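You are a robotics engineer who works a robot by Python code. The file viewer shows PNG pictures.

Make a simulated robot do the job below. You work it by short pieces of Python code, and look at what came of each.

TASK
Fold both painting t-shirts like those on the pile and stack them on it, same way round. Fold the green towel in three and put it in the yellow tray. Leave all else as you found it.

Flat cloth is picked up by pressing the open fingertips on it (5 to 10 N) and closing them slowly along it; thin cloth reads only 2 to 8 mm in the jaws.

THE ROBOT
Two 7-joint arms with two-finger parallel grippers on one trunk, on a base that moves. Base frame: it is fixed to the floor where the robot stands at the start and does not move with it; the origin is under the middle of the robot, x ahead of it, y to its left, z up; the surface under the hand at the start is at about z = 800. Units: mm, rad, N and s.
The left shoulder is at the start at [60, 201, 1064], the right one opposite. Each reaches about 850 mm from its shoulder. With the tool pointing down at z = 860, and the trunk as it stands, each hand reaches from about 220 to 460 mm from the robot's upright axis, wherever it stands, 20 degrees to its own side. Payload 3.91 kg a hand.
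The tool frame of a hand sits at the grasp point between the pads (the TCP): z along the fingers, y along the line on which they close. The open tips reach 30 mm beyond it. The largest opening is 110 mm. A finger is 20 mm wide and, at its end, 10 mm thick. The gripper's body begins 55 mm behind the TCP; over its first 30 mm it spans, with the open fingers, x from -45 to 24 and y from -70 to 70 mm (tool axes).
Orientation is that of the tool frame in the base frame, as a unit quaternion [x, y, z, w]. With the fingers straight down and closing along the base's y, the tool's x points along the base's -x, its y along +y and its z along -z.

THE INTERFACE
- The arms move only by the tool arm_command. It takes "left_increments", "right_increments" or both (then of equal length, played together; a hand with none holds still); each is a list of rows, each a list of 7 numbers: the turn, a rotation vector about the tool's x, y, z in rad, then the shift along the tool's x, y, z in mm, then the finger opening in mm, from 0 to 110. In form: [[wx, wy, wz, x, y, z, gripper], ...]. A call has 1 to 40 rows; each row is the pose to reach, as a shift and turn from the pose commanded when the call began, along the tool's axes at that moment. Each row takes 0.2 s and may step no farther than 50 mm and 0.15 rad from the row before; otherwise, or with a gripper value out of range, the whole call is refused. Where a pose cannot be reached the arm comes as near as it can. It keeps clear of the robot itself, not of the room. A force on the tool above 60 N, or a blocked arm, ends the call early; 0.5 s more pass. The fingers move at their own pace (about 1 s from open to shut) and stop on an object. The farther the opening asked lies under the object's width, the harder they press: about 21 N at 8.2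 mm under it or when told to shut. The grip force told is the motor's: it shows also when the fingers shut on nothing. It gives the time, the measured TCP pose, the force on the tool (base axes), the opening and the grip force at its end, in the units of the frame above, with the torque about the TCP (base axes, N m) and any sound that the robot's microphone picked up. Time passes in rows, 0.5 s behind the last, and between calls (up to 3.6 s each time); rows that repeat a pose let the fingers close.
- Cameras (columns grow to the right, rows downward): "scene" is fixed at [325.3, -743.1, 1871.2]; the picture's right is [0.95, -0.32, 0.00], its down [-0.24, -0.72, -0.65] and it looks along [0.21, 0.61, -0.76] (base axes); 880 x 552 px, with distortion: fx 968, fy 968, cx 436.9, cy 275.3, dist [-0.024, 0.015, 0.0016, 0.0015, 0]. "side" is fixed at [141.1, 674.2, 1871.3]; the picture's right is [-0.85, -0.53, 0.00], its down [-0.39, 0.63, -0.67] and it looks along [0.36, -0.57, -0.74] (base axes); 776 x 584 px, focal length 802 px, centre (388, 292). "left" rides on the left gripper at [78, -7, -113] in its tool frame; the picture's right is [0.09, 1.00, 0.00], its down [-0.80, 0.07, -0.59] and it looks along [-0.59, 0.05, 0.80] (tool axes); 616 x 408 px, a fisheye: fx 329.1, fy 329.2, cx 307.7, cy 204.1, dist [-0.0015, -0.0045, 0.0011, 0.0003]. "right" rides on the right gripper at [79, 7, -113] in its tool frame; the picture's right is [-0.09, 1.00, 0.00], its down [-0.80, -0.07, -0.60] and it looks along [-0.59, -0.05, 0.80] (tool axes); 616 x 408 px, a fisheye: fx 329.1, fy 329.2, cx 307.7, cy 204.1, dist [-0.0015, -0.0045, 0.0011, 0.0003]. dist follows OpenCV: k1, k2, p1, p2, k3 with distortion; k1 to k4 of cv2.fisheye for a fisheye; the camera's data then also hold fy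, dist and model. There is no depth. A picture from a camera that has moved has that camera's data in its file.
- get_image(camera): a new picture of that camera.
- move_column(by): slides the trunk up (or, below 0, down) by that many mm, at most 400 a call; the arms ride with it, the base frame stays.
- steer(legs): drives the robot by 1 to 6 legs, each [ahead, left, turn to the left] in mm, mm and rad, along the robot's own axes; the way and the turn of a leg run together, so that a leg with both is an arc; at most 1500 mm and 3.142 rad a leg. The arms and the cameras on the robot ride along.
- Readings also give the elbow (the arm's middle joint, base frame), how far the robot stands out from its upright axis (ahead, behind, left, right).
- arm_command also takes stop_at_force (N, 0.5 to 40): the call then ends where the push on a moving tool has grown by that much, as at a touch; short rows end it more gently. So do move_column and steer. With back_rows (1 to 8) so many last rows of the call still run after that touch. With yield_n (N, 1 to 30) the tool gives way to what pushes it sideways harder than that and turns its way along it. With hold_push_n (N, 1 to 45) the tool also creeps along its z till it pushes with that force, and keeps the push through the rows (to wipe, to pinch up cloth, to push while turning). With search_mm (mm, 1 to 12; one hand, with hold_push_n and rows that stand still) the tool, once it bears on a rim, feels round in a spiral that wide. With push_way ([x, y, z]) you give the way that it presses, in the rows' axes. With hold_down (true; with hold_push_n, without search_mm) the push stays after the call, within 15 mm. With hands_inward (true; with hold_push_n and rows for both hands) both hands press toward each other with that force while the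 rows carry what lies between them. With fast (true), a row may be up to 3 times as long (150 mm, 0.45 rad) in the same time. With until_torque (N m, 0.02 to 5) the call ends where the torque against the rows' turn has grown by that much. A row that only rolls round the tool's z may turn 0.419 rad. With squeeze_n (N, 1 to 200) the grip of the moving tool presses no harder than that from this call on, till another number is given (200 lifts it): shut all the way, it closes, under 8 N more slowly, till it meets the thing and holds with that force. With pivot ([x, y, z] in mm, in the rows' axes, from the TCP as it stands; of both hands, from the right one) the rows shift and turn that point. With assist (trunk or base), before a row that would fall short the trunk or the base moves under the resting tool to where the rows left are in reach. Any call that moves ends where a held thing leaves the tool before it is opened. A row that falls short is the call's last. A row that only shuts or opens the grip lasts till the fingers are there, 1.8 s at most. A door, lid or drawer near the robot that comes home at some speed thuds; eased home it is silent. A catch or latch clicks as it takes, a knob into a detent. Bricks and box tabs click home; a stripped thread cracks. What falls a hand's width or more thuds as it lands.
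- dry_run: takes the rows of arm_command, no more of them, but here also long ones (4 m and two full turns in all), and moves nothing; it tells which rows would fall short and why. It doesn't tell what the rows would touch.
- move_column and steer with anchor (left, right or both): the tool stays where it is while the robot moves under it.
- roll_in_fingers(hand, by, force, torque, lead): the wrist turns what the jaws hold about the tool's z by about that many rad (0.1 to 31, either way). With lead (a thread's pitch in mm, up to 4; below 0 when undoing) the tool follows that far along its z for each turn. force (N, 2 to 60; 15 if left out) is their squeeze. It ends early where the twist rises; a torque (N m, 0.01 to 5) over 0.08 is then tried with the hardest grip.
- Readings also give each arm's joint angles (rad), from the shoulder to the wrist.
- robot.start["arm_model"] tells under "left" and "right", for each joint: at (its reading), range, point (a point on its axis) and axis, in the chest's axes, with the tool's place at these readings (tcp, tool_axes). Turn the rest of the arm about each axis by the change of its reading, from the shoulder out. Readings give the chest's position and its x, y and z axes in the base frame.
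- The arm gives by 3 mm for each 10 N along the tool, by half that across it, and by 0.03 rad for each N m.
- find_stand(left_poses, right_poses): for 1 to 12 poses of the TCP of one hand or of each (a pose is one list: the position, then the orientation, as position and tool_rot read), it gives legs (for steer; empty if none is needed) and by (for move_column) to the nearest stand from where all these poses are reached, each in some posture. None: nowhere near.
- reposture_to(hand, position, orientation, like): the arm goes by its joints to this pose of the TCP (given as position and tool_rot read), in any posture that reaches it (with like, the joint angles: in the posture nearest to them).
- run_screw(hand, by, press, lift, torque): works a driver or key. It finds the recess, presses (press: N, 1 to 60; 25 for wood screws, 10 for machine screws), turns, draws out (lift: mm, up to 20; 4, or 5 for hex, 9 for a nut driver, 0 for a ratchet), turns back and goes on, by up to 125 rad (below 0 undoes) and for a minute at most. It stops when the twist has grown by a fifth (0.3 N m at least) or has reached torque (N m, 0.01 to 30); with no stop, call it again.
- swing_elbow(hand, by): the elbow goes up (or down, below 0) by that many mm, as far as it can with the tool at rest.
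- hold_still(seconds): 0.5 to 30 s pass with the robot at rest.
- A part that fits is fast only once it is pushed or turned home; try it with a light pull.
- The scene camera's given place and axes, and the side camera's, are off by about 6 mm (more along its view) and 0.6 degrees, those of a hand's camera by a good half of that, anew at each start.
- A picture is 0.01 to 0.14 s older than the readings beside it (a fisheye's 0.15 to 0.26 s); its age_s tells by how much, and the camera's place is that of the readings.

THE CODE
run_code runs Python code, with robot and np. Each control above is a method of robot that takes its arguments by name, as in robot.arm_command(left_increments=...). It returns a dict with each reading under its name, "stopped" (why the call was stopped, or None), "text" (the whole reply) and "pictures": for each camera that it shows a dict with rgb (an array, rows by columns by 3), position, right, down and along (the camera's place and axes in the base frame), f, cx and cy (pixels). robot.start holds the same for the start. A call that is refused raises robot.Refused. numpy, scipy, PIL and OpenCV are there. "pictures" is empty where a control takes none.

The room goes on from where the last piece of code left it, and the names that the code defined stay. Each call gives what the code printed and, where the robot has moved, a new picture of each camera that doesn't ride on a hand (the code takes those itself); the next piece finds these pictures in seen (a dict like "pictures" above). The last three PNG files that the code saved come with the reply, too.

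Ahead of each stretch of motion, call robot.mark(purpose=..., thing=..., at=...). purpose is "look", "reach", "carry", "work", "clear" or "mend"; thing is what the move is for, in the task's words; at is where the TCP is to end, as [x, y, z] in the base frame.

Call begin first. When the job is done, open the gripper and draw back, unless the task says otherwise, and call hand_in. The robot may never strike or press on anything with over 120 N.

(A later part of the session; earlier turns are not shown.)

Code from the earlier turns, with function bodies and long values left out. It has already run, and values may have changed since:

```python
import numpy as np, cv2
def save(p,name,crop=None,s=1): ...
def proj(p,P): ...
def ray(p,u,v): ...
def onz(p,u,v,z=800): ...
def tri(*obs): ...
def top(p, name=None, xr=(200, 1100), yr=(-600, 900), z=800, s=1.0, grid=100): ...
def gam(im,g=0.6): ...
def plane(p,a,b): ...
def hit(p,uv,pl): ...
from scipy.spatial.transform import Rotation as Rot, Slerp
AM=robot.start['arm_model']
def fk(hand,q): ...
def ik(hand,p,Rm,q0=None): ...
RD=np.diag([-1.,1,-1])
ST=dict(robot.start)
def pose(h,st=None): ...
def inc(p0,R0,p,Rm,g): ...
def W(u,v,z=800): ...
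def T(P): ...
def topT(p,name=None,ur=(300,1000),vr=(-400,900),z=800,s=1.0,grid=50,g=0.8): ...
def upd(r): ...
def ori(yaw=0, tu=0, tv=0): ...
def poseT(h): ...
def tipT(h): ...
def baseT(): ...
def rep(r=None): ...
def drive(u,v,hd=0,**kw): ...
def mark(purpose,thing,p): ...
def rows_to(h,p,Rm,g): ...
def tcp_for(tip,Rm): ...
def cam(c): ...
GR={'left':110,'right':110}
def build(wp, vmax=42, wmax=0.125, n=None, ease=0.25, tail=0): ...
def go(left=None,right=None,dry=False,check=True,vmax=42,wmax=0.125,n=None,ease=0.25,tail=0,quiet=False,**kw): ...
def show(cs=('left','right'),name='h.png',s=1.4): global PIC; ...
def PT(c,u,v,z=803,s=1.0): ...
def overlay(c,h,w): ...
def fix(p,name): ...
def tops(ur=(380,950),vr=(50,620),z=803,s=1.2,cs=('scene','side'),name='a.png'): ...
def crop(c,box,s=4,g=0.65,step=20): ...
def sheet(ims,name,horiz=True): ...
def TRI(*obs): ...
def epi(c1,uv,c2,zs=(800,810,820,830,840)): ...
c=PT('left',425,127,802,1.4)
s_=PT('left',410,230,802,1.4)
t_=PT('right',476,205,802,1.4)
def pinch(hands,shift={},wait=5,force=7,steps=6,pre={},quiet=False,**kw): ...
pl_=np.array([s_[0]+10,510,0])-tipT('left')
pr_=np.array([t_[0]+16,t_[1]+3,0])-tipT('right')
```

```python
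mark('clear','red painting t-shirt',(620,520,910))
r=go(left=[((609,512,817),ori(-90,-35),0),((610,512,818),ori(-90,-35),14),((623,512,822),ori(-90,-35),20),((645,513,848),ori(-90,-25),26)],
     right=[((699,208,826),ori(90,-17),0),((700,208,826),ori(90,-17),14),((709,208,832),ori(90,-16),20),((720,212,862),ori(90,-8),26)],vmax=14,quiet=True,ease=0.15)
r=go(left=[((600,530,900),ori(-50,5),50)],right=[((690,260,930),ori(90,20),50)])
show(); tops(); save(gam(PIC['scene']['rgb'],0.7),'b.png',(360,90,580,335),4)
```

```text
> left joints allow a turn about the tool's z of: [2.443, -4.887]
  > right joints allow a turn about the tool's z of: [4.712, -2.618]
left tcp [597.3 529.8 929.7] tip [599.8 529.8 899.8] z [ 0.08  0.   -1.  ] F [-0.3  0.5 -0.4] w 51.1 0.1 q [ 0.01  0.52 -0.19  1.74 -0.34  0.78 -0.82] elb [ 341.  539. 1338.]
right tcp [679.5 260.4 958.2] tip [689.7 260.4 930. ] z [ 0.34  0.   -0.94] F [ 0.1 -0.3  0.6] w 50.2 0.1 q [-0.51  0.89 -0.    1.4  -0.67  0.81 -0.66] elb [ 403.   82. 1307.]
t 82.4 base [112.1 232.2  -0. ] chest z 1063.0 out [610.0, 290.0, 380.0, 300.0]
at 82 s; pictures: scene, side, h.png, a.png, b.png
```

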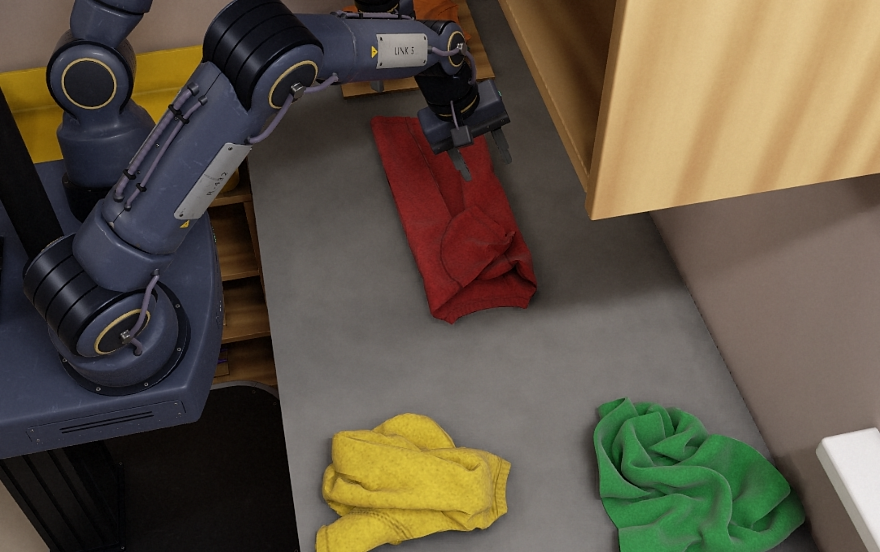

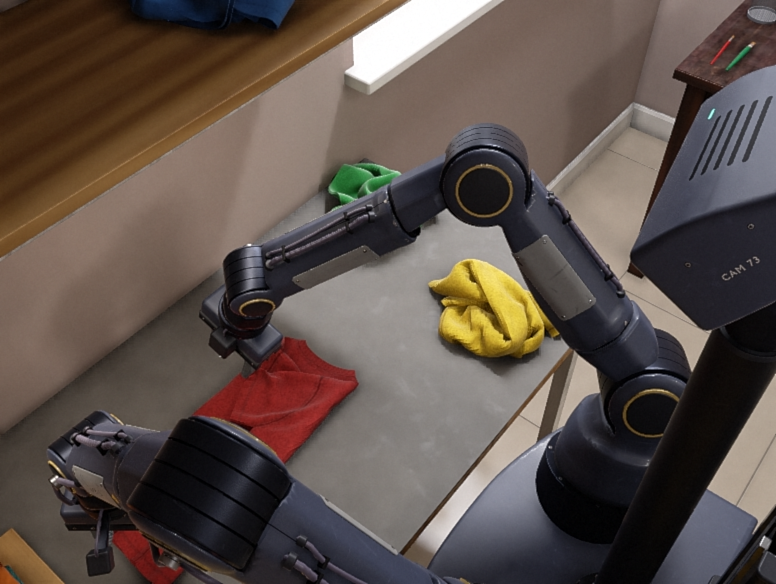

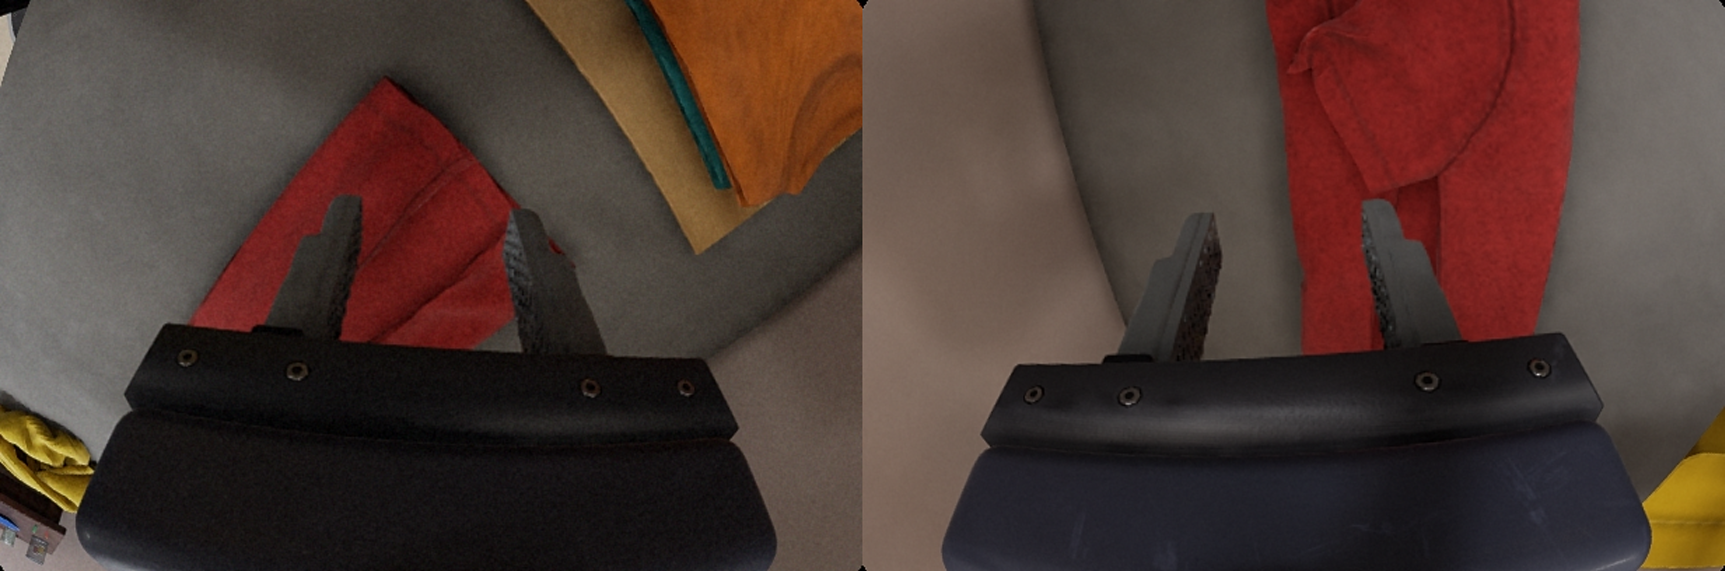

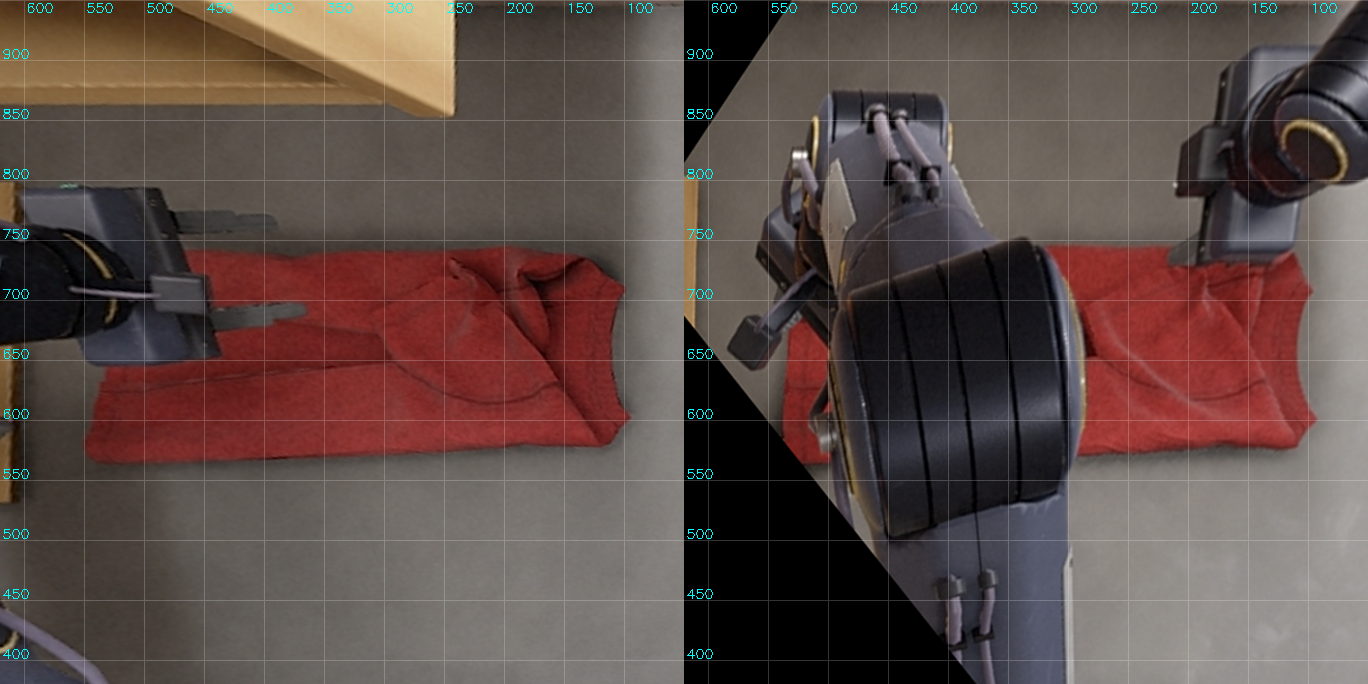

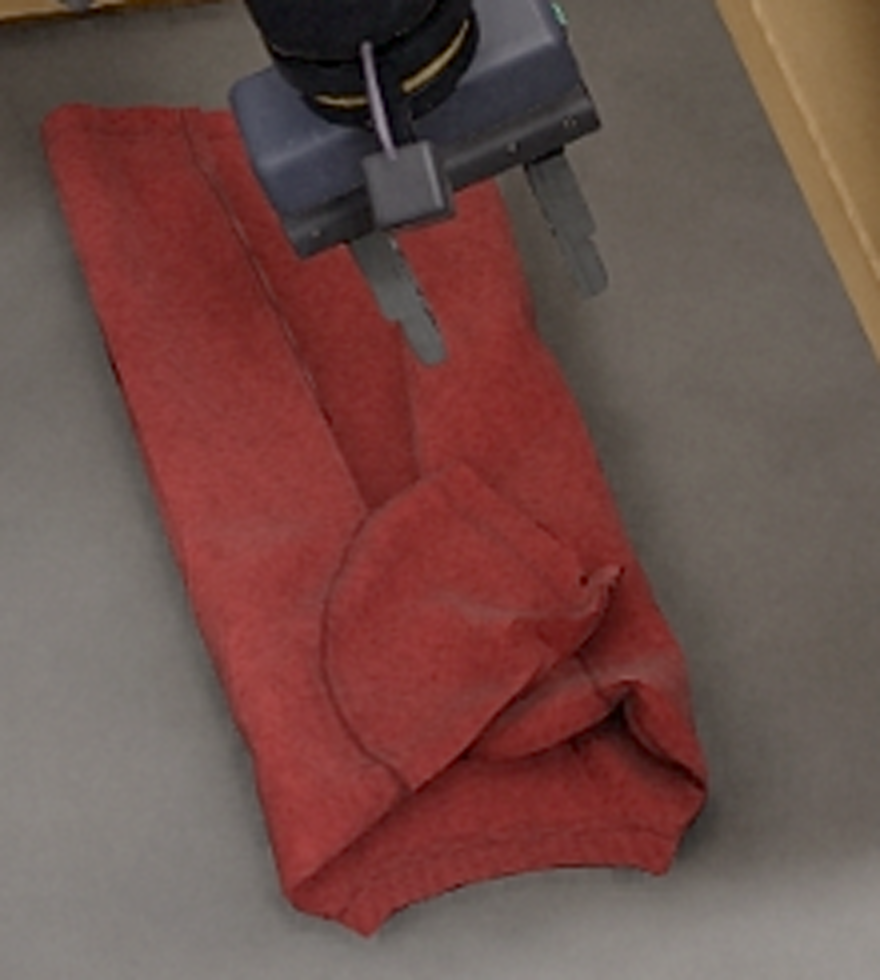

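```python
print('left wall',PT('scene',233,28,800),PT('scene',325,15,800),'corner',PT('side',1,432,800))
print('board',PT('left',697,254,810,1.4),'hem',PT('left',386,77,808,1.4),PT('left',577,268,808,1.4),'orange',PT('left',743,207,845,1.4),PT('left',795,194,845,1.4))
def chest(base=None,z=None):
    b=baseT() if base is None else base; z=ST['chest position'][2] if z is None else z
    Rc=Rot.from_euler('z',b[2],degrees=True).as_matrix(); return np.array([b[0],b[1],z])+Rc@np.array([2.,-4*0,0]),Rc
def dik(h,q,p,Rm,c):
    rg=np.array(AM[h]['range']); p=c[1].T@(p-c[0]); Rm=c[1].T@Rm; q=np.array(q,float)
    for it in range(30):
        a,b,pts,ax=fk(h,q); e=np.r_[p-a,200*Rot.from_matrix(Rm@b.T).as_rotvec()]
        if np.linalg.norm(e)<0.5: break
        J=np.vstack([np.cross(ax,a-pts).T,200*ax.T]); dq=J.T@np.linalg.solve(J@J.T+100*np.eye(6),e)
        q=np.clip(q+dq*min(1,0.2/max(np.abs(dq).max(),1e-9)),rg[:,0]+.03,rg[:,1]-.03)
    return q,np.linalg.norm(e)
def spheres(h,q,c):
    a,b,pts,ax=fk(h,q); S=[]
    for f in np.linspace(0,1,6): S.append((pts[1]*(1-f)+pts[3]*f,75 if f in(0,1) else 55))
    for f in np.linspace(.2,1,6): S.append((pts[3]*(1-f)+pts[5]*f,55 if f==1 else 48))
    for l,r_ in (((0,0,-150),45),((-35,0,-115),28),((80,0,-118),24),((45,0,-140),14),((-8,42,-80),36),((-8,-42,-80),36),((0,0,-30),20)): S.append((a+b@np.array(l,float),r_))
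    return np.array([c[0]+c[1]@s for s,_ in S]),np.array([r_ for _,r_ in S])
def room(P,r_):
    d=np.stack([607-P[:,0],1400-P[:,2],-292-P[:,1]],1); cup=np.where((d>0).any(1),np.linalg.norm(np.maximum(d,0),axis=1),d.max(1))-r_
    return cup.min(),(855-P[:,1]-r_).min(),(948-P[:,0]-r_).min(),(P[:,2]-800-r_)[:-1].min()
def sim(wp,base=None,z=None,q=None,start=None,verbose=True):
    c=chest(base,z); q=dict(q or {h:ST[h+'_joint angles'] for h in('left','right')}); K=len(next(iter(wp.values())))
    cur={}
    for h in q:
        a,b,_,_=fk(h,q[h]); Rm=c[1]@b; cur[h]=(c[0]+c[1]@a+30*Rm[:,2],Rm)
    for k in range(K):
        worst={h:np.full(4,1e9) for h in q}; err={h:0 for h in q}; aa=1e9
        for f in np.linspace(0,1,9)[1:]:
            Sp={}
            for h in q:
                if h in wp:
                    p,Rm=wp[h][k][:2]; p=cur[h][0] if p is None else np.array(p,float); Rm=cur[h][1] if Rm is None else Rm
                    Ri=Slerp([0,1],Rot.from_matrix(np.array([cur[h][1],Rm])))(f).as_matrix(); pi=cur[h][0]*(1-f)+p*f
                    q[h],e=dik(h,q[h],pi-30*Ri[:,2],Ri,c); err[h]=max(err[h],e)
                    if f==1: cur[h]=(p,Rm)
                Sp[h]=spheres(h,q[h],c); worst[h]=np.minimum(worst[h],room(*Sp[h]))
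            aa=min(aa,(np.linalg.norm(Sp['left'][0][:,None]-Sp['right'][0][None],axis=2)-Sp['left'][1][:,None]-Sp['right'][1][None]).min())
        if verbose: print(k,'arm-arm',round(aa),*[f"| {h[0]} err {err[h]:.0f} cup/wallL/wallB/tab {np.round(worst[h]).astype(int)} q {np.round(q[h],1)}" for h in wp])
    return q
def ori2(yaw,lean,tilt):
    # pinch across an edge: at yaw 0 closing along v; lean: hand's top toward +u; tilt: fingers point toward +v; then all turned by yaw
    return Rot.from_euler('z',yaw,degrees=True).as_matrix()@Rot.from_euler('x',tilt,degrees=True).as_matrix()@Rot.from_euler('y',lean,degrees=True).as_matrix()@RD
FL=np.diag([-1.,-1,1])
B1=(245,235,8); Z1=1063+55
wl=[((595,530,880),ori2(0,-15,0)),((595,520,803),ori2(0,-15,0)),((595,465,935),ori2(0,-15,0)),((595,320,995),ori2(0,-15,10)),((595,180,940),ori2(0,-15,22)),((595,125,825),ori2(0,-15,30)),((600,200,900),ori2(0,5,10)),((600,320,810),ori2(0,14,0)),((600,300,950),ori2(0,14,0)),((610,330,1080),ori2(-10,14,0)),((660,560,1080),ori2(-55,14,-20)),((765,770,1050),ori2(-90,14,-40)),((660,770,950),ori2(-90,14,-38)),((575,770,870),ori2(-90,14,-35))]
wr=[((715,500,900),ori2(0,0,0)@FL),((715,520,803),ori2(0,0,0)@FL),((715,465,935),ori2(0,0,0)@FL),((715,320,995),ori2(0,0,10)@FL),((715,180,940),ori2(0,0,22)@FL),((715,125,825),ori2(0,0,30)@FL),((712,200,900),ori2(0,18,10)@FL),((712,320,810),ori2(0,27,0)@FL),((712,300,950),ori2(0,27,0)@FL),((720,311,1080),ori2(-10,27,0)@FL),((724,468,1080),ori2(-55,27,-20)@FL),((765,658,1050),ori2(-90,27,-40)@FL),((660,658,950),ori2(-90,27,-38)@FL),((575,658,870),ori2(-90,27,-35)@FL)]
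print(np.round(ori2(-90,14,-40)[:,2],2))
q=sim({'left':wl,'right':wr},B1,Z1)
```

```text
left wall [362.6 856.7 800. ] [535.3 859.6 800. ] corner [955.6 525.3 800. ]
board [792.  608.3 810. ] hem [563.4 538.9 808. ] [734.9 535.  808. ] orange [743.7 645.  845. ] [765.1 683.2 845. ]
[-0.62  0.24 -0.74]
0 arm-arm 39 | l err 0 cup/wallL/wallB/tab [ 83 198 220 152] q [-0.2  0.5 -0.5  2.3 -0.2  0.1 -0.1] | r err 0 cup/wallL/wallB/tab [ -9 277 111 174] q [-0.6  1.4  0.4  0.8 -0.7  1.3 -2. ]
1 arm-arm 33 | l err 0 cup/wallL/wallB/tab [ 33 248 329  75] q [-0.1  0.8 -0.4  2.2 -0.2 -0.2 -0.1] | r err 0 cup/wallL/wallB/tab [104 257 129  77] q [-0.6  1.6  0.4  0.7 -0.7  1.2 -2. ]
2 arm-arm 33 | l err 0 cup/wallL/wallB/tab [ 37 263 329  92] q [-0.7  0.5 -0.7  2.3 -0.1  0.2  0. ] | r err 0 cup/wallL/wallB/tab [ 59 264 129  93] q [-0.5  1.3  0.4  1.  -0.7  1.3 -2. ]
3 arm-arm 33 | l err 0 cup/wallL/wallB/tab [130 333 329 214] q [-1.5  0.7 -0.9  2.1 -0.   0.6  0.5] | r err 0 cup/wallL/wallB/tab [-16 333 129 216] q [-0.1  0.8  0.5  1.6 -0.6  1.  -2.1]
4 arm-arm 33 | l err 0 cup/wallL/wallB/tab [138 337 329 189] q [-1.6  1.2 -0.7  1.7  0.1  0.9  0.8] | r err 0 cup/wallL/wallB/tab [-16 497 129 190] q [ 0.5  0.7  0.6  1.9 -0.6  0.7 -2.5]
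5 arm-arm -29 | l err 0 cup/wallL/wallB/tab [197 337 329  62] q [-1.5  1.6 -0.6  1.3  0.1  1.   0.9] | r err 0 cup/wallL/wallB/tab [ 19 650 129  63] q [ 0.8  1.   0.6  1.8 -0.6  0.5 -2.8]
6 arm-arm -7 | l err 0 cup/wallL/wallB/tab [116 337 273  76] q [-1.2  1.1 -0.5  1.6  0.2  0.9  0.5] | r err 0 cup/wallL/wallB/tab [ 41 596  90  77] q [ 0.2  0.9  0.5  1.5 -0.5  1.1 -2.5]
7 arm-arm 21 | l err 0 cup/wallL/wallB/tab [ 37 337 236  79] q [-0.7  1.1 -0.4  1.8  0.2  0.7  0.1] | r err 0 cup/wallL/wallB/tab [ 52 457  74  76] q [-0.1  1.4  0.4  1.  -0.5  1.3 -2.3]
8 arm-arm 23 | l err 0 cup/wallL/wallB/tab [ 36 337 237  96] q [-0.9  0.8 -0.5  1.8  0.2  1.   0.2] | r err 0 cup/wallL/wallB/tab [ 62 460  74  93] q [-0.1  1.1  0.5  1.1 -0.5  1.5 -2.3]
9 arm-arm 22 | l err 0 cup/wallL/wallB/tab [ 11 337 227 235] q [-0.9  0.6 -0.6  1.6  0.   1.4  0.1] | r err 0 cup/wallL/wallB/tab [ 15 474  68 232] q [-0.2  1.   0.5  1.  -0.3  1.8 -2.1]
10 arm-arm 1 | l err 0 cup/wallL/wallB/tab [  2 205 136 243] q [-0.3  0.7 -0.5  1.3 -0.2  1.7 -1.2] | r err 36 cup/wallL/wallB/tab [ 22 324  50 243] q [-0.6  1.5  0.4  0.1 -0.2  2.  -1.3]
11 arm-arm -10 | l err 192 cup/wallL/wallB/tab [ 11 -19  19  94] q [ 0.4  1.5 -0.7  0.1 -0.3  2.  -2.4] | r err 405 cup/wallL/wallB/tab [162 198  91  48] q [-0.8  2.   0.6  0.1  0.   2.  -0.5]
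12 arm-arm 3 | l err 151 cup/wallL/wallB/tab [ 76 -16  32 118] q [ 0.   1.1 -0.7  0.9 -0.2  1.6 -2.2] | r err 387 cup/wallL/wallB/tab [275 200 227  46] q [-0.8  2.   0.5  0.1  0.   2.  -0.6]
13 arm-arm 20 | l err 0 cup/wallL/wallB/tab [ 59  19 104  96] q [ 0.   1.1 -0.8  1.3 -0.2  1.1 -2.1] | r err 193 cup/wallL/wallB/tab [190 199 162  71] q [-0.6  1.7  0.5  0.5 -0.   1.1 -0.6]
at 82 s; pictures: none, as the robot has not moved
```

```python
def plan_red():
    a,b=-22,-6
    wl=[((595,530,880),ori2(0,a,0)),((595,520,803),ori2(0,a,0)),((595,465,930),ori2(0,a,5)),((595,320,985),ori2(0,a,12)),((595,180,930),ori2(0,a,20)),((595,125,825),ori2(0,a,25)),((600,200,890),ori2(0,0,10)),((600,320,810),ori2(0,14,0)),((600,300,950),ori2(0,14,10)),((600,380,1040),ori2(-20,14,25)),((660,590,1075),ori2(-60,14,42)),((765,770,1050),ori2(-90,14,50)),((660,770,950),ori2(-90,14,42)),((575,770,870),ori2(-90,14,35))]
    wr=[((715,500,900),ori2(0,b,0)@FL),((715,520,803),ori2(0,b,0)@FL),((715,465,930),ori2(0,b,5)@FL),((715,320,985),ori2(0,b,12)@FL),((715,180,930),ori2(0,b,20)@FL),((715,125,825),ori2(0,b,25)@FL),((712,200,890),ori2(0,14,10)@FL),((712,320,810),ori2(0,27,0)@FL),((712,300,950),ori2(0,27,10)@FL),((705,342,1040),ori2(-20,27,25)@FL),((716,493,1075),ori2(-60,27,42)@FL),((765,658,1050),ori2(-90,27,50)@FL),((660,658,950),ori2(-90,27,42)@FL),((575,658,870),ori2(-90,27,35)@FL)]
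    return {'left':wl,'right':wr}
for B in ((205,240,3),(225,240,0)):
    print(B); q=sim(plan_red(),B,1063+45)
```

```text
(205, 240, 3)
0 arm-arm 41 | l err 0 cup/wallL/wallB/tab [ 99 221 228 149] q [-0.1  0.5 -0.5  2.3 -0.2 -0.1 -0.2] | r err 0 cup/wallL/wallB/tab [ 38 277 140 173] q [-0.6  1.5  0.4  0.6 -0.8  1.3 -2.1]
1 arm-arm 36 | l err 0 cup/wallL/wallB/tab [ 59 244 347  72] q [-0.   0.8 -0.4  2.3 -0.2 -0.3 -0.1] | r err 0 cup/wallL/wallB/tab [144 257 145  76] q [-0.7  1.7  0.4  0.4 -0.8  1.2 -2.1]
2 arm-arm 36 | l err 0 cup/wallL/wallB/tab [ 62 259 347  87] q [-0.9  0.6 -0.9  2.3  0.1  0.1 -0.1] | r err 0 cup/wallL/wallB/tab [ 85 265 145  91] q [-0.5  1.3  0.4  0.9 -0.8  1.2 -2. ]
3 arm-arm 36 | l err 0 cup/wallL/wallB/tab [159 335 347 201] q [-1.6  0.9 -1.1  2.1  0.3  0.5  0.2] | r err 0 cup/wallL/wallB/tab [ 29 341 145 205] q [-0.2  0.9  0.5  1.5 -0.7  1.  -2.1]
4 arm-arm 36 | l err 0 cup/wallL/wallB/tab [177 335 347 178] q [-1.6  1.3 -1.   1.7  0.4  0.8  0.5] | r err 0 cup/wallL/wallB/tab [ 30 500 145 182] q [ 0.3  0.8  0.6  1.7 -0.7  0.7 -2.5]
5 arm-arm -32 | l err 0 cup/wallL/wallB/tab [241 335 347  66] q [-1.6  1.6 -0.9  1.4  0.4  0.9  0.7] | r err 0 cup/wallL/wallB/tab [ 59 645 145  70] q [ 0.5  1.   0.5  1.7 -0.7  0.5 -2.7]
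6 arm-arm -11 | l err 0 cup/wallL/wallB/tab [169 335 285  78] q [-1.3  1.2 -0.8  1.6  0.5  0.9  0.3] | r err 0 cup/wallL/wallB/tab [ 74 597  99  81] q [ 0.1  1.   0.5  1.4 -0.6  1.2 -2.5]
7 arm-arm 10 | l err 0 cup/wallL/wallB/tab [ 78 335 236  79] q [-0.8  1.2 -0.7  1.7  0.5  0.8 -0.1] | r err 0 cup/wallL/wallB/tab [ 83 457  74  76] q [-0.2  1.6  0.4  0.6 -0.6  1.6 -2.5]
8 arm-arm 7 | l err 0 cup/wallL/wallB/tab [ 82 335 237  95] q [-1.1  1.  -0.9  1.6  0.3  1.2  0.2] | r err 0 cup/wallL/wallB/tab [103 462  74  92] q [-0.1  1.2  0.6  0.9 -0.5  1.6 -2.5]
9 arm-arm 10 | l err 0 cup/wallL/wallB/tab [ 82 335 239 219] q [-1.2  0.9 -1.   1.7 -0.   1.3 -0. ] | r err 0 cup/wallL/wallB/tab [ 54 495  76 217] q [-0.   1.   0.7  1.2 -0.3  1.3 -2.2]
10 arm-arm 15 | l err 0 cup/wallL/wallB/tab [ 83 259 269 233] q [-1.2  0.6 -1.4  2.1 -0.7  0.4 -0.5] | r err 0 cup/wallL/wallB/tab [ 28 382 111 233] q [-0.4  0.9  0.3  1.5 -0.3  0.3 -1.4]
11 arm-arm 19 | l err 0 cup/wallL/wallB/tab [105  19 200 233] q [ 0.8  0.4  0.4  1.7 -1.1  0.1 -1.2] | r err 0 cup/wallL/wallB/tab [ 44 204 198 233] q [-1.1  1.4 -0.5  0.7 -0.2  0.5 -0.5]
12 arm-arm 23 | l err 0 cup/wallL/wallB/tab [140  19 212 164] q [ 0.6  0.4 -0.2  1.9 -1.  -0.2 -1.3] | r err 0 cup/wallL/wallB/tab [165 204 209 162] q [-1.3  1.5 -0.6  1.  -0.1  0.3 -0.3]
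13 arm-arm -6 | l err 0 cup/wallL/wallB/tab [156  19 300  96] q [ 0.6  0.5 -0.4  2.1 -0.9 -0.4 -1.5] | r err 0 cup/wallL/wallB/tab [230 204 298  93] q [-1.4  1.5 -0.5  1.2 -0.1  0.2 -0.2]
(225, 240, 0)
0 arm-arm 41 | l err 0 cup/wallL/wallB/tab [ 74 233 196 149] q [-0.1  0.4 -0.5  2.4 -0.2 -0.1 -0.2] | r err 0 cup/wallL/wallB/tab [ 27 277 120 173] q [-0.7  1.5  0.4  0.7 -0.8  1.3 -2.1]
1 arm-arm 36 | l err 0 cup/wallL/wallB/tab [ 37 239 347  72] q [ 0.1  0.8 -0.4  2.4 -0.2 -0.4 -0.2] | r err 0 cup/wallL/wallB/tab [137 257 145  76] q [-0.7  1.7  0.4  0.5 -0.8  1.2 -2.1]
2 arm-arm 36 | l err 0 cup/wallL/wallB/tab [ 37 252 347  87] q [-0.9  0.5 -1.   2.4  0.2  0.  -0.2] | r err 0 cup/wallL/wallB/tab [ 79 265 145  91] q [-0.6  1.3  0.4  1.  -0.8  1.1 -2. ]
3 arm-arm 36 | l err 0 cup/wallL/wallB/tab [152 338 347 201] q [-1.7  0.9 -1.2  2.2  0.4  0.5  0.2] | r err 0 cup/wallL/wallB/tab [ 22 341 145 205] q [-0.2  0.9  0.5  1.5 -0.7  1.  -2.1]
4 arm-arm 36 | l err 0 cup/wallL/wallB/tab [177 338 347 178] q [-1.7  1.3 -1.   1.8  0.5  0.8  0.5] | r err 0 cup/wallL/wallB/tab [ 23 500 145 182] q [ 0.2  0.8  0.6  1.8 -0.7  0.7 -2.4]
5 arm-arm -41 | l err 0 cup/wallL/wallB/tab [242 338 347  66] q [-1.6  1.7 -0.9  1.5  0.5  0.9  0.7] | r err 0 cup/wallL/wallB/tab [ 53 645 145  70] q [ 0.5  1.   0.5  1.8 -0.8  0.5 -2.6]
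6 arm-arm -22 | l err 0 cup/wallL/wallB/tab [170 338 285  78] q [-1.3  1.2 -0.9  1.7  0.6  0.9  0.3] | r err 0 cup/wallL/wallB/tab [ 70 597  99  81] q [ 0.1  1.1  0.5  1.4 -0.6  1.2 -2.5]
7 arm-arm 14 | l err 0 cup/wallL/wallB/tab [ 64 338 236  79] q [-0.8  1.2 -0.7  1.8  0.6  0.8 -0.2] | r err 0 cup/wallL/wallB/tab [ 80 457  74  76] q [-0.3  1.6  0.5  0.7 -0.6  1.5 -2.4]
8 arm-arm 10 | l err 0 cup/wallL/wallB/tab [ 69 338 237  95] q [-1.1  1.  -1.   1.7  0.4  1.2  0.1] | r err 0 cup/wallL/wallB/tab [ 98 462  74  92] q [-0.2  1.2  0.6  0.9 -0.5  1.6 -2.5]
9 arm-arm 14 | l err 0 cup/wallL/wallB/tab [ 82 338 239 219] q [-1.3  0.9 -1.2  1.8  0.   1.2 -0.1] | r err 0 cup/wallL/wallB/tab [ 49 495  76 216] q [-0.   1.   0.7  1.2 -0.3  1.3 -2.2]
10 arm-arm 15 | l err 0 cup/wallL/wallB/tab [ 83 259 269 233] q [-1.3  0.6 -1.6  2.2 -0.6  0.4 -0.5] | r err 0 cup/wallL/wallB/tab [ 21 382 111 233] q [-0.5  0.9  0.3  1.5 -0.3  0.3 -1.4]
11 arm-arm 19 | l err 0 cup/wallL/wallB/tab [101  19 200 233] q [ 0.3  0.3 -0.4  1.7 -1.7 -0.2 -0.4] | r err 0 cup/wallL/wallB/tab [ 39 204 198 233] q [-1.2  1.4 -0.5  0.7 -0.2  0.5 -0.5]
12 arm-arm 17 | l err 0 cup/wallL/wallB/tab [115  19 212 164] q [ 0.4  0.4 -0.5  2.  -1.2 -0.4 -1.1] | r err 0 cup/wallL/wallB/tab [164 204 209 162] q [-1.4  1.5 -0.6  1.  -0.1  0.3 -0.3]
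13 arm-arm -34 | l err 0 cup/wallL/wallB/tab [104  19 300  96] q [ 0.5  0.5 -0.7  2.1 -1.  -0.6 -1.4] | r err 0 cup/wallL/wallB/tab [229 204 298  93] q [-1.5  1.5 -0.5  1.2 -0.1  0.2 -0.2]
at 82 s; pictures: none, as the robot has not moved
```

```python
mark('reach','red painting t-shirt',(680,560,975))
r=upd(robot.move_column(by=48))
r=drive(203,238,3)
show()
```

```text
left tcp [672.4 561.8 977.3] tip [674.9 561.9 947.4] z [ 0.08  0.   -1.  ] F [-0.4  0.8  0.3] w 51.1 0.1 q [ 0.01  0.52 -0.2   1.74 -0.34  0.77 -0.83] elb [ 416.  555. 1387.]
right tcp [ 768.7  296.4 1005.6] tip [778.9 296.9 977.4] z [ 0.34  0.02 -0.94] F [-0.5 -0.4  0.7] w 50.2 0.0 q [-0.51  0.89 -0.    1.4  -0.66  0.8  -0.66] elb [ 502.  104. 1355.]
t 85.3 base [203.4 239.2   2.9] chest z 1111.6 out [610.0, 290.0, 380.0, 300.0]
at 85 s; pictures: scene, side, h.png
```

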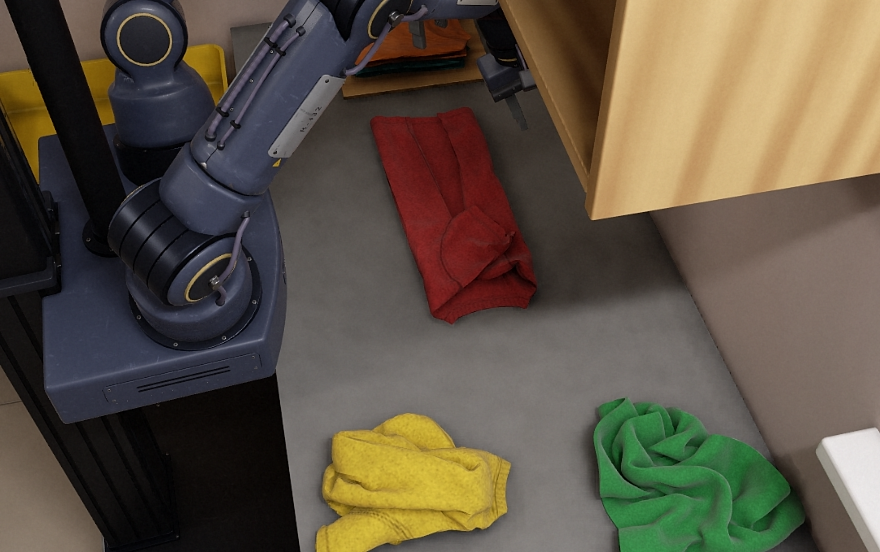

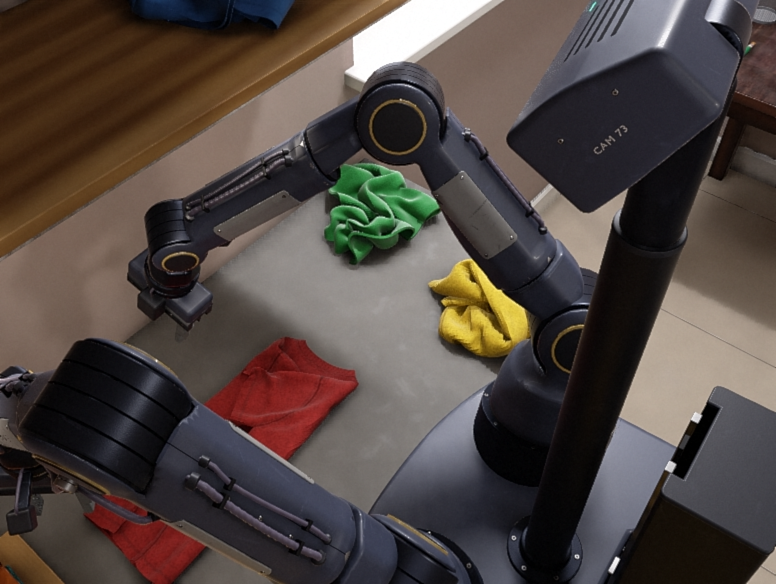

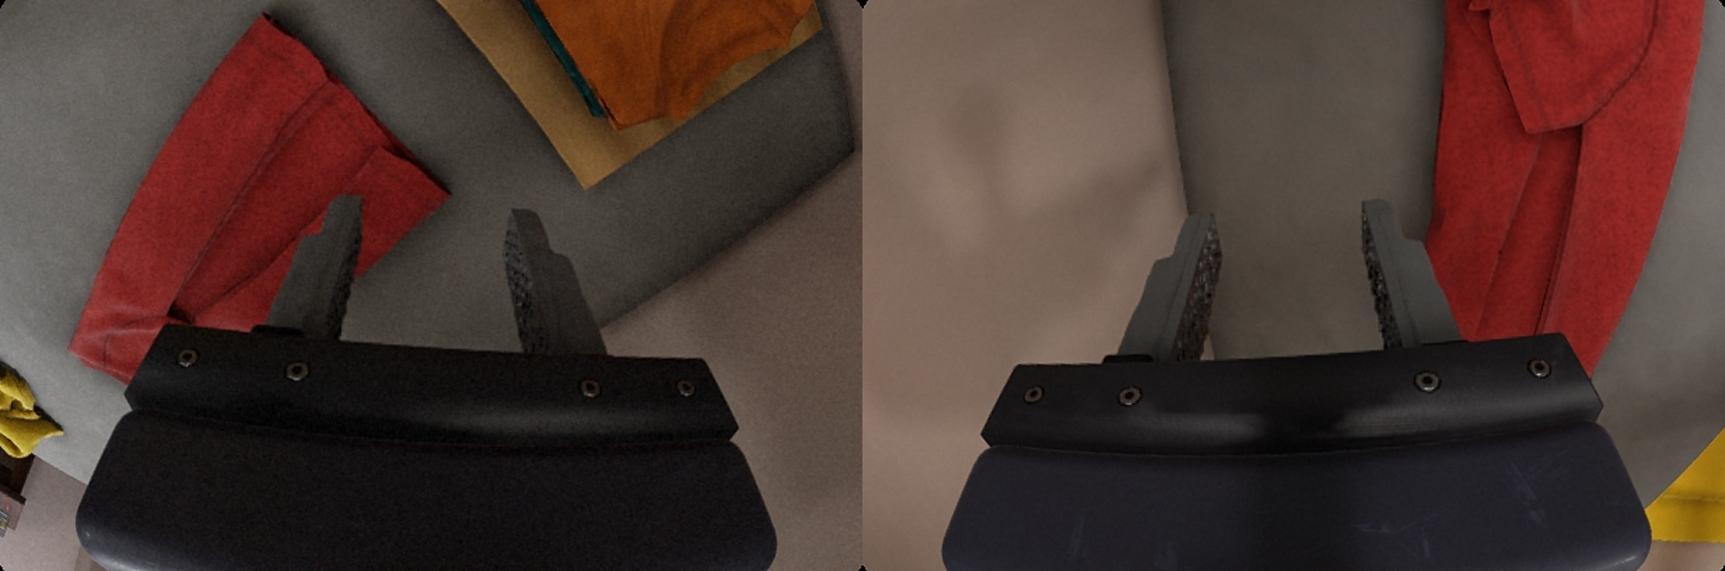

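```python
def dry(wp):
    a={}
    for h,w in wp.items():
        a[h+'_increments']=[rows_to(h,tcp_for(x[0],x[1]),x[1],20) for x in w]
    return robot.dry_run(**a)['text']
P=plan_red()
P['left']=[((600,540,900),ori(-15,15))]+P['left']; P['right']=[((750,400,930),ori(135,12))]+P['right']
print(dry(P))
a,b=-20,-5
mark('reach','red painting t-shirt',(580,525,850))
r=go(left=[((600,540,900),ori(-15,15),46),((590,527,850),ori2(0,a,-3),46),((591,525,824),ori2(0,a,-3),46)],
     right=[((750,400,930),ori(135,12),46),((714,515,860),ori2(0,b,-3)@FL,46),((711,523,824),ori2(0,b,-3)@FL,46)])
show()
```

```text
left hand would fall short: row 15 (row 15: the arm would meet the other arm; short by 11.0 mm and 0.017 rad; another posture of the arm reaches the last pose; with assist the robot looks for a place from which the rows are in reach)
  > left joints allow a turn about the tool's z of: [4.189, -5.585]
  > right joints allow a turn about the tool's z of: [5.236, -0.873]
left tcp [580.3 526.8 852.4] tip [590.5 525.3 824.2] z [ 0.34 -0.05 -0.94] F [0.3 0.3 0.1] w 46.5 0.1 q [ 0.08  0.68 -0.31  2.26 -0.2  -0.2  -0.18] elb [ 460.  562. 1353.]
right tcp [709.3 525.3 853.6] tip [711.9 523.6 823.8] z [ 0.09 -0.06 -0.99] F [ 0.  -0.1  0.2] w 47.4 0.0 q [-0.72  1.79  0.35  0.25 -0.73  1.38 -2.17] elb [ 510.  286. 1117.]
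t 89.4 base [203.3 239.2   2.9] chest z 1111.6 out [610.0, 290.0, 370.0, 300.0]
at 89 s; pictures: scene, side, h.png
```

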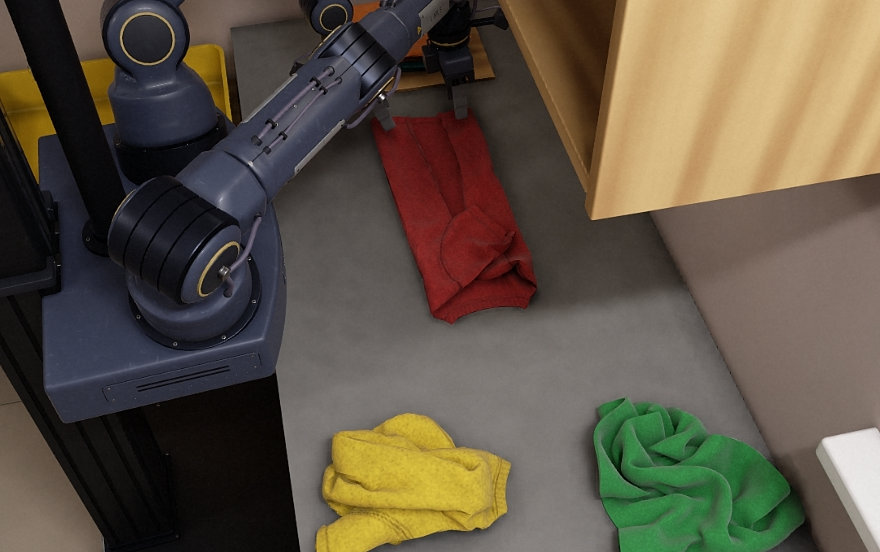

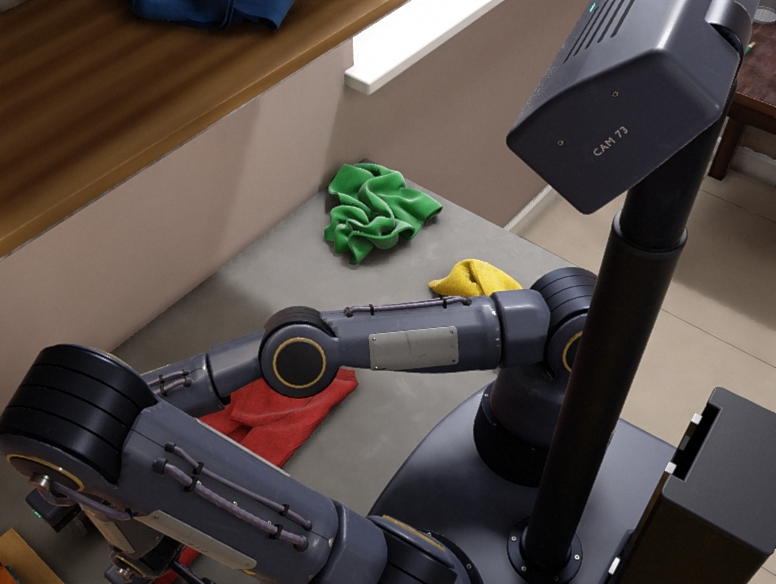

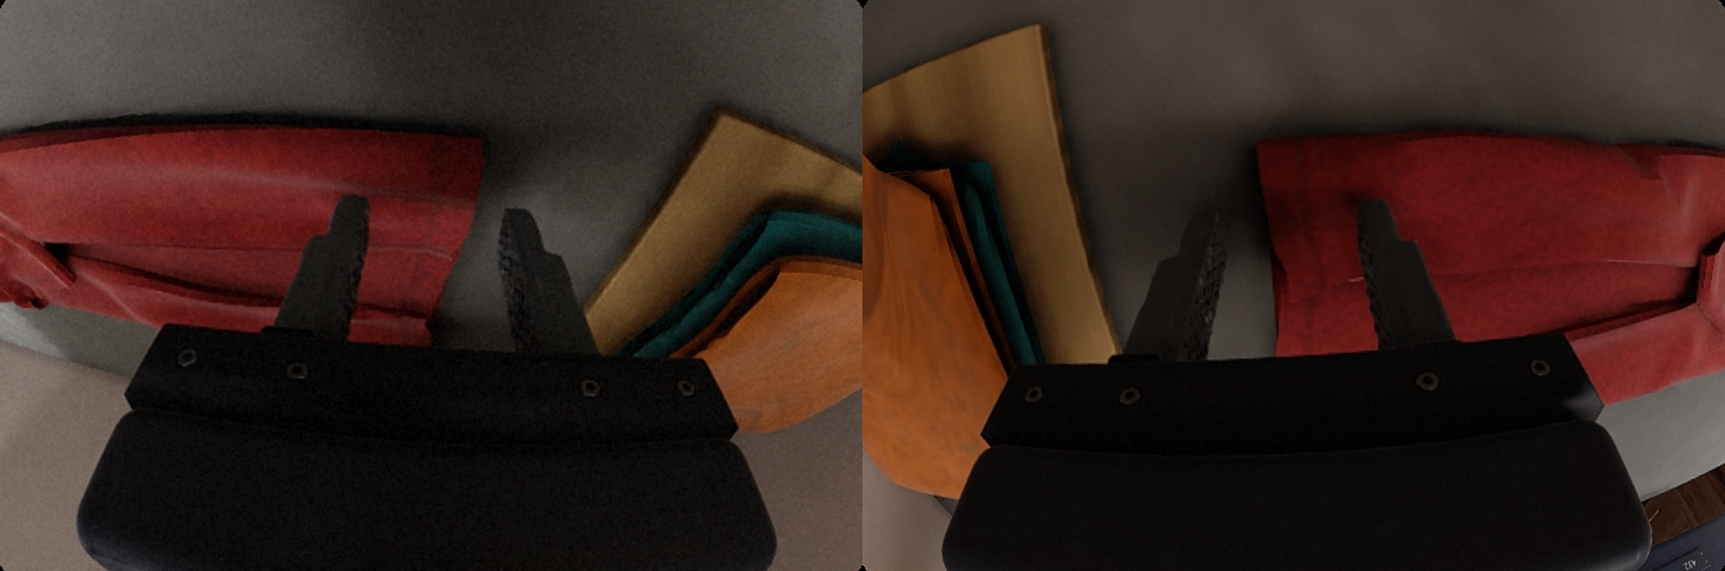

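```python
a_=PT('left',476,190,808,1.4); b_=PT('right',1266-862,200,808,1.4); print(a_,b_,PT('left',483,140,808,1.4),PT('right',1258-862,143,808,1.4))
mark('reach','red painting t-shirt',(582,510,833))
pl_=np.array([589,a_[1]-11,811])-tipT('left'); pr_=np.array([711,b_[1]-11,810])-tipT('right')
r=pinch(('left','right'),{'left':(0,-17,0),'right':(0,-17,0)},pre={'left':pl_,'right':pr_},wait=7,force=7,steps=7)
show(); sheet([crop('left',(180,60,440,240),2.7),crop('right',(180,60,440,240),2.7)],'a.png')
```

```text
[585.5 539.  808. ] [716.6 530.8 808. ] [561.9 538.  808. ] [739.1 531.3 808. ]
  > left joints allow a turn about the tool's z of: [3.665, -5.585]
  > right joints allow a turn about the tool's z of: [5.236, -0.873]
left tcp [581.7 513.6 834.5] tip [592.2 512.2 806.4] z [ 0.35 -0.05 -0.94] F [-0.9  6.4 10.3] w 7.1 2.8 q [ 0.05  0.76 -0.32  2.26 -0.17 -0.27 -0.17] elb [ 482.  551. 1337.]
right tcp [709.  505.5 834.4] tip [711.6 504.1 804.5] z [ 0.08 -0.05 -1.  ] F [-0.6  3.5  5.8] w 8.1 2.8 q [-0.66  1.71  0.32  0.48 -0.74  1.24 -2.12] elb [ 530.  265. 1138.]
t 93.3 base [203.3 239.2   2.9] chest z 1111.6 out [610.0, 290.0, 360.0, 300.0]
at 93 s; pictures: scene, side, h.png, a.png
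```

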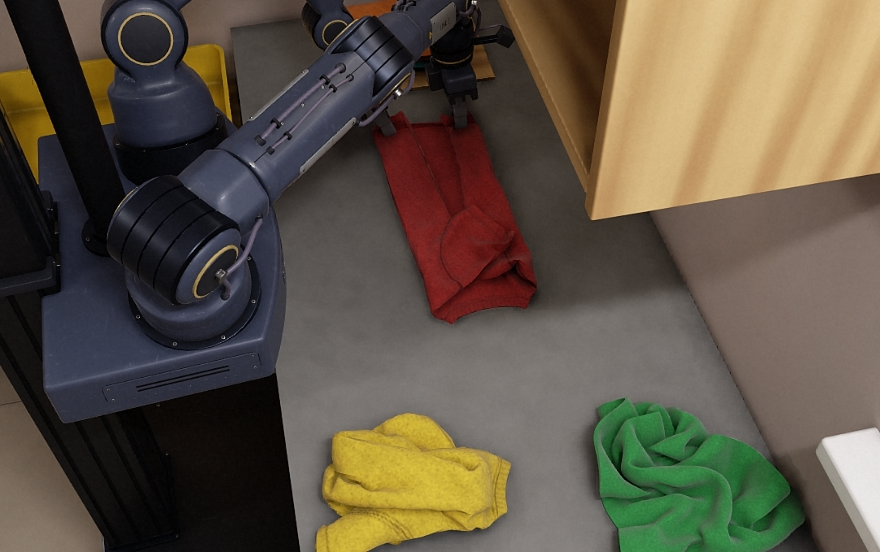

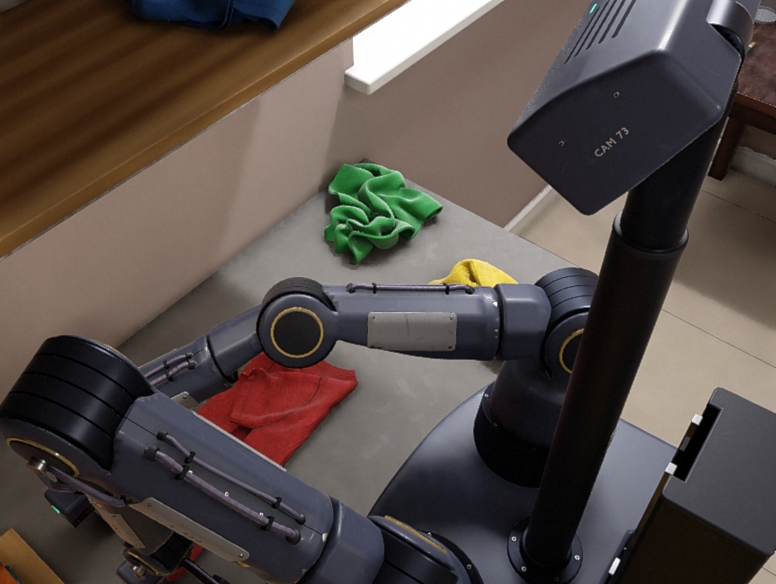

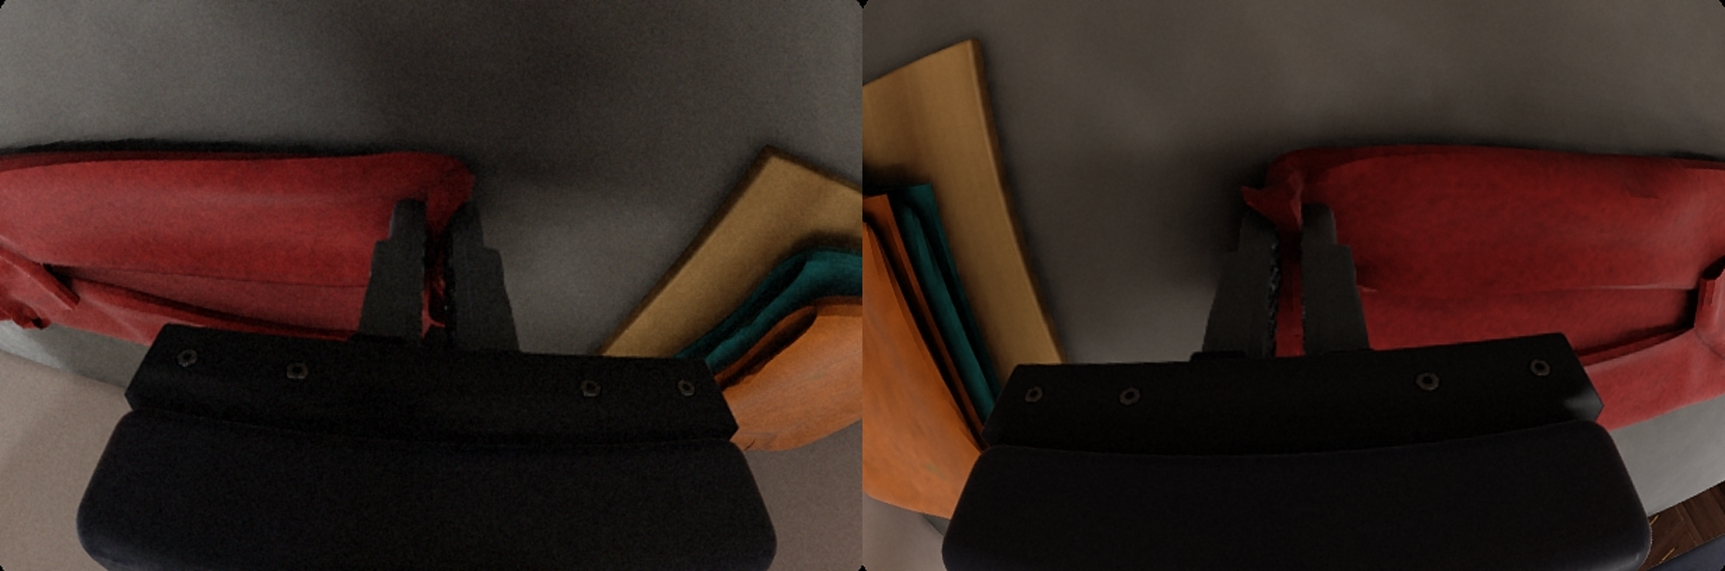

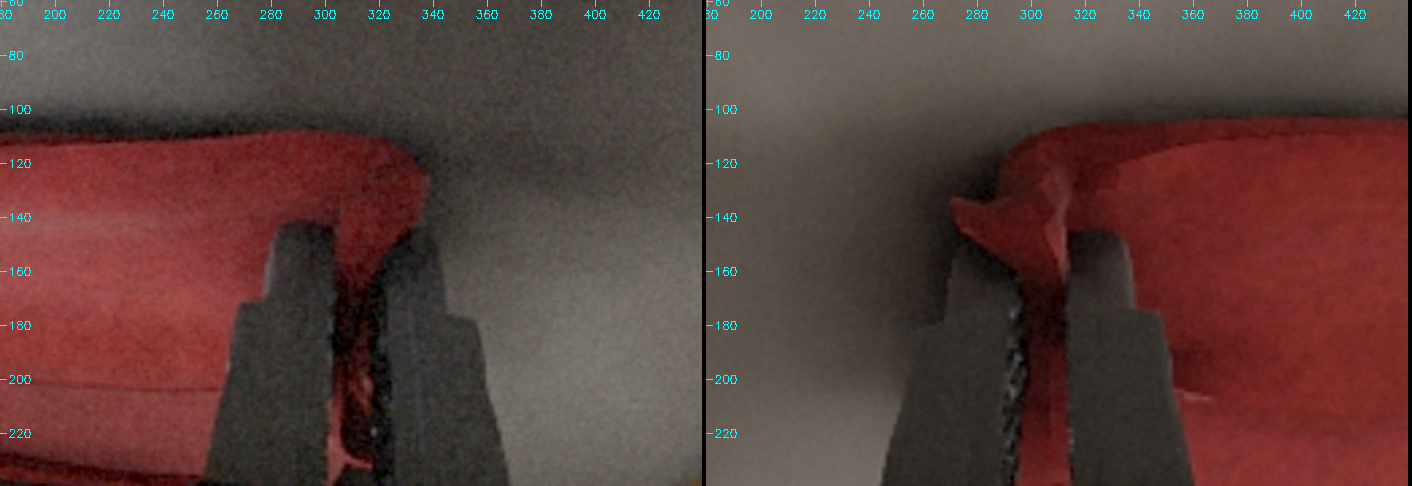

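```python
mark('work','red painting t-shirt',(584,125,858))
r=go(left=[((592,511,812),ori2(0,a,-3),0)],right=[((712,503,810),ori2(0,b,-3)@FL,0)],n=3,ease=0,quiet=True,check=False)
print(ST['left_width'],ST['left_gripper_force'],ST['right_width'],ST['right_gripper_force'])
if min(ST['left_width'],ST['right_width'])>1.5:
    r=go(left=[((592,465,915),ori2(0,a,3),0),((593,328,972),ori2(0,a,12),0),((594,195,922),ori2(0,a,20),0),((595,140,836),ori2(0,a,26),0)],
         right=[((712,458,913),ori2(0,b,3)@FL,0),((713,322,970),ori2(0,b,12)@FL,0),((714,191,922),ori2(0,b,20)@FL,0),((715,137,838),ori2(0,b,26)@FL,0)],vmax=36)
show(); tops()
```

```text
4.3 21.0 8.1 2.8
  > left joints allow a turn about the tool's z of: [4.538, 0.0]
  > right joints allow a turn about the tool's z of: [1.222, -0.698]
left tcp [585.1 127.4 861.1] tip [595.3 139.7 835.7] z [ 0.34  0.41 -0.85] F [0.1 0.5 0. ] w 4.0 20.4 q [-1.51  1.54 -0.76  1.47  0.2   0.83  0.81] elb [ 293.  133. 1238.]
right tcp [712.7 123.7 865.1] tip [715.3 136.7 838.2] z [ 0.09  0.43 -0.9 ] F [-0.2 -0.   0.5] w 7.8 2.7 q [ 0.49  0.95  0.52  1.73 -0.65  0.53 -2.71] elb [ 528. -134. 1253.]
t 100.0 base [203.3 239.2   2.9] chest z 1111.5 out [590.0, 290.0, 290.0, 470.0]
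at 100 s; pictures: scene, side, h.png, a.png
```

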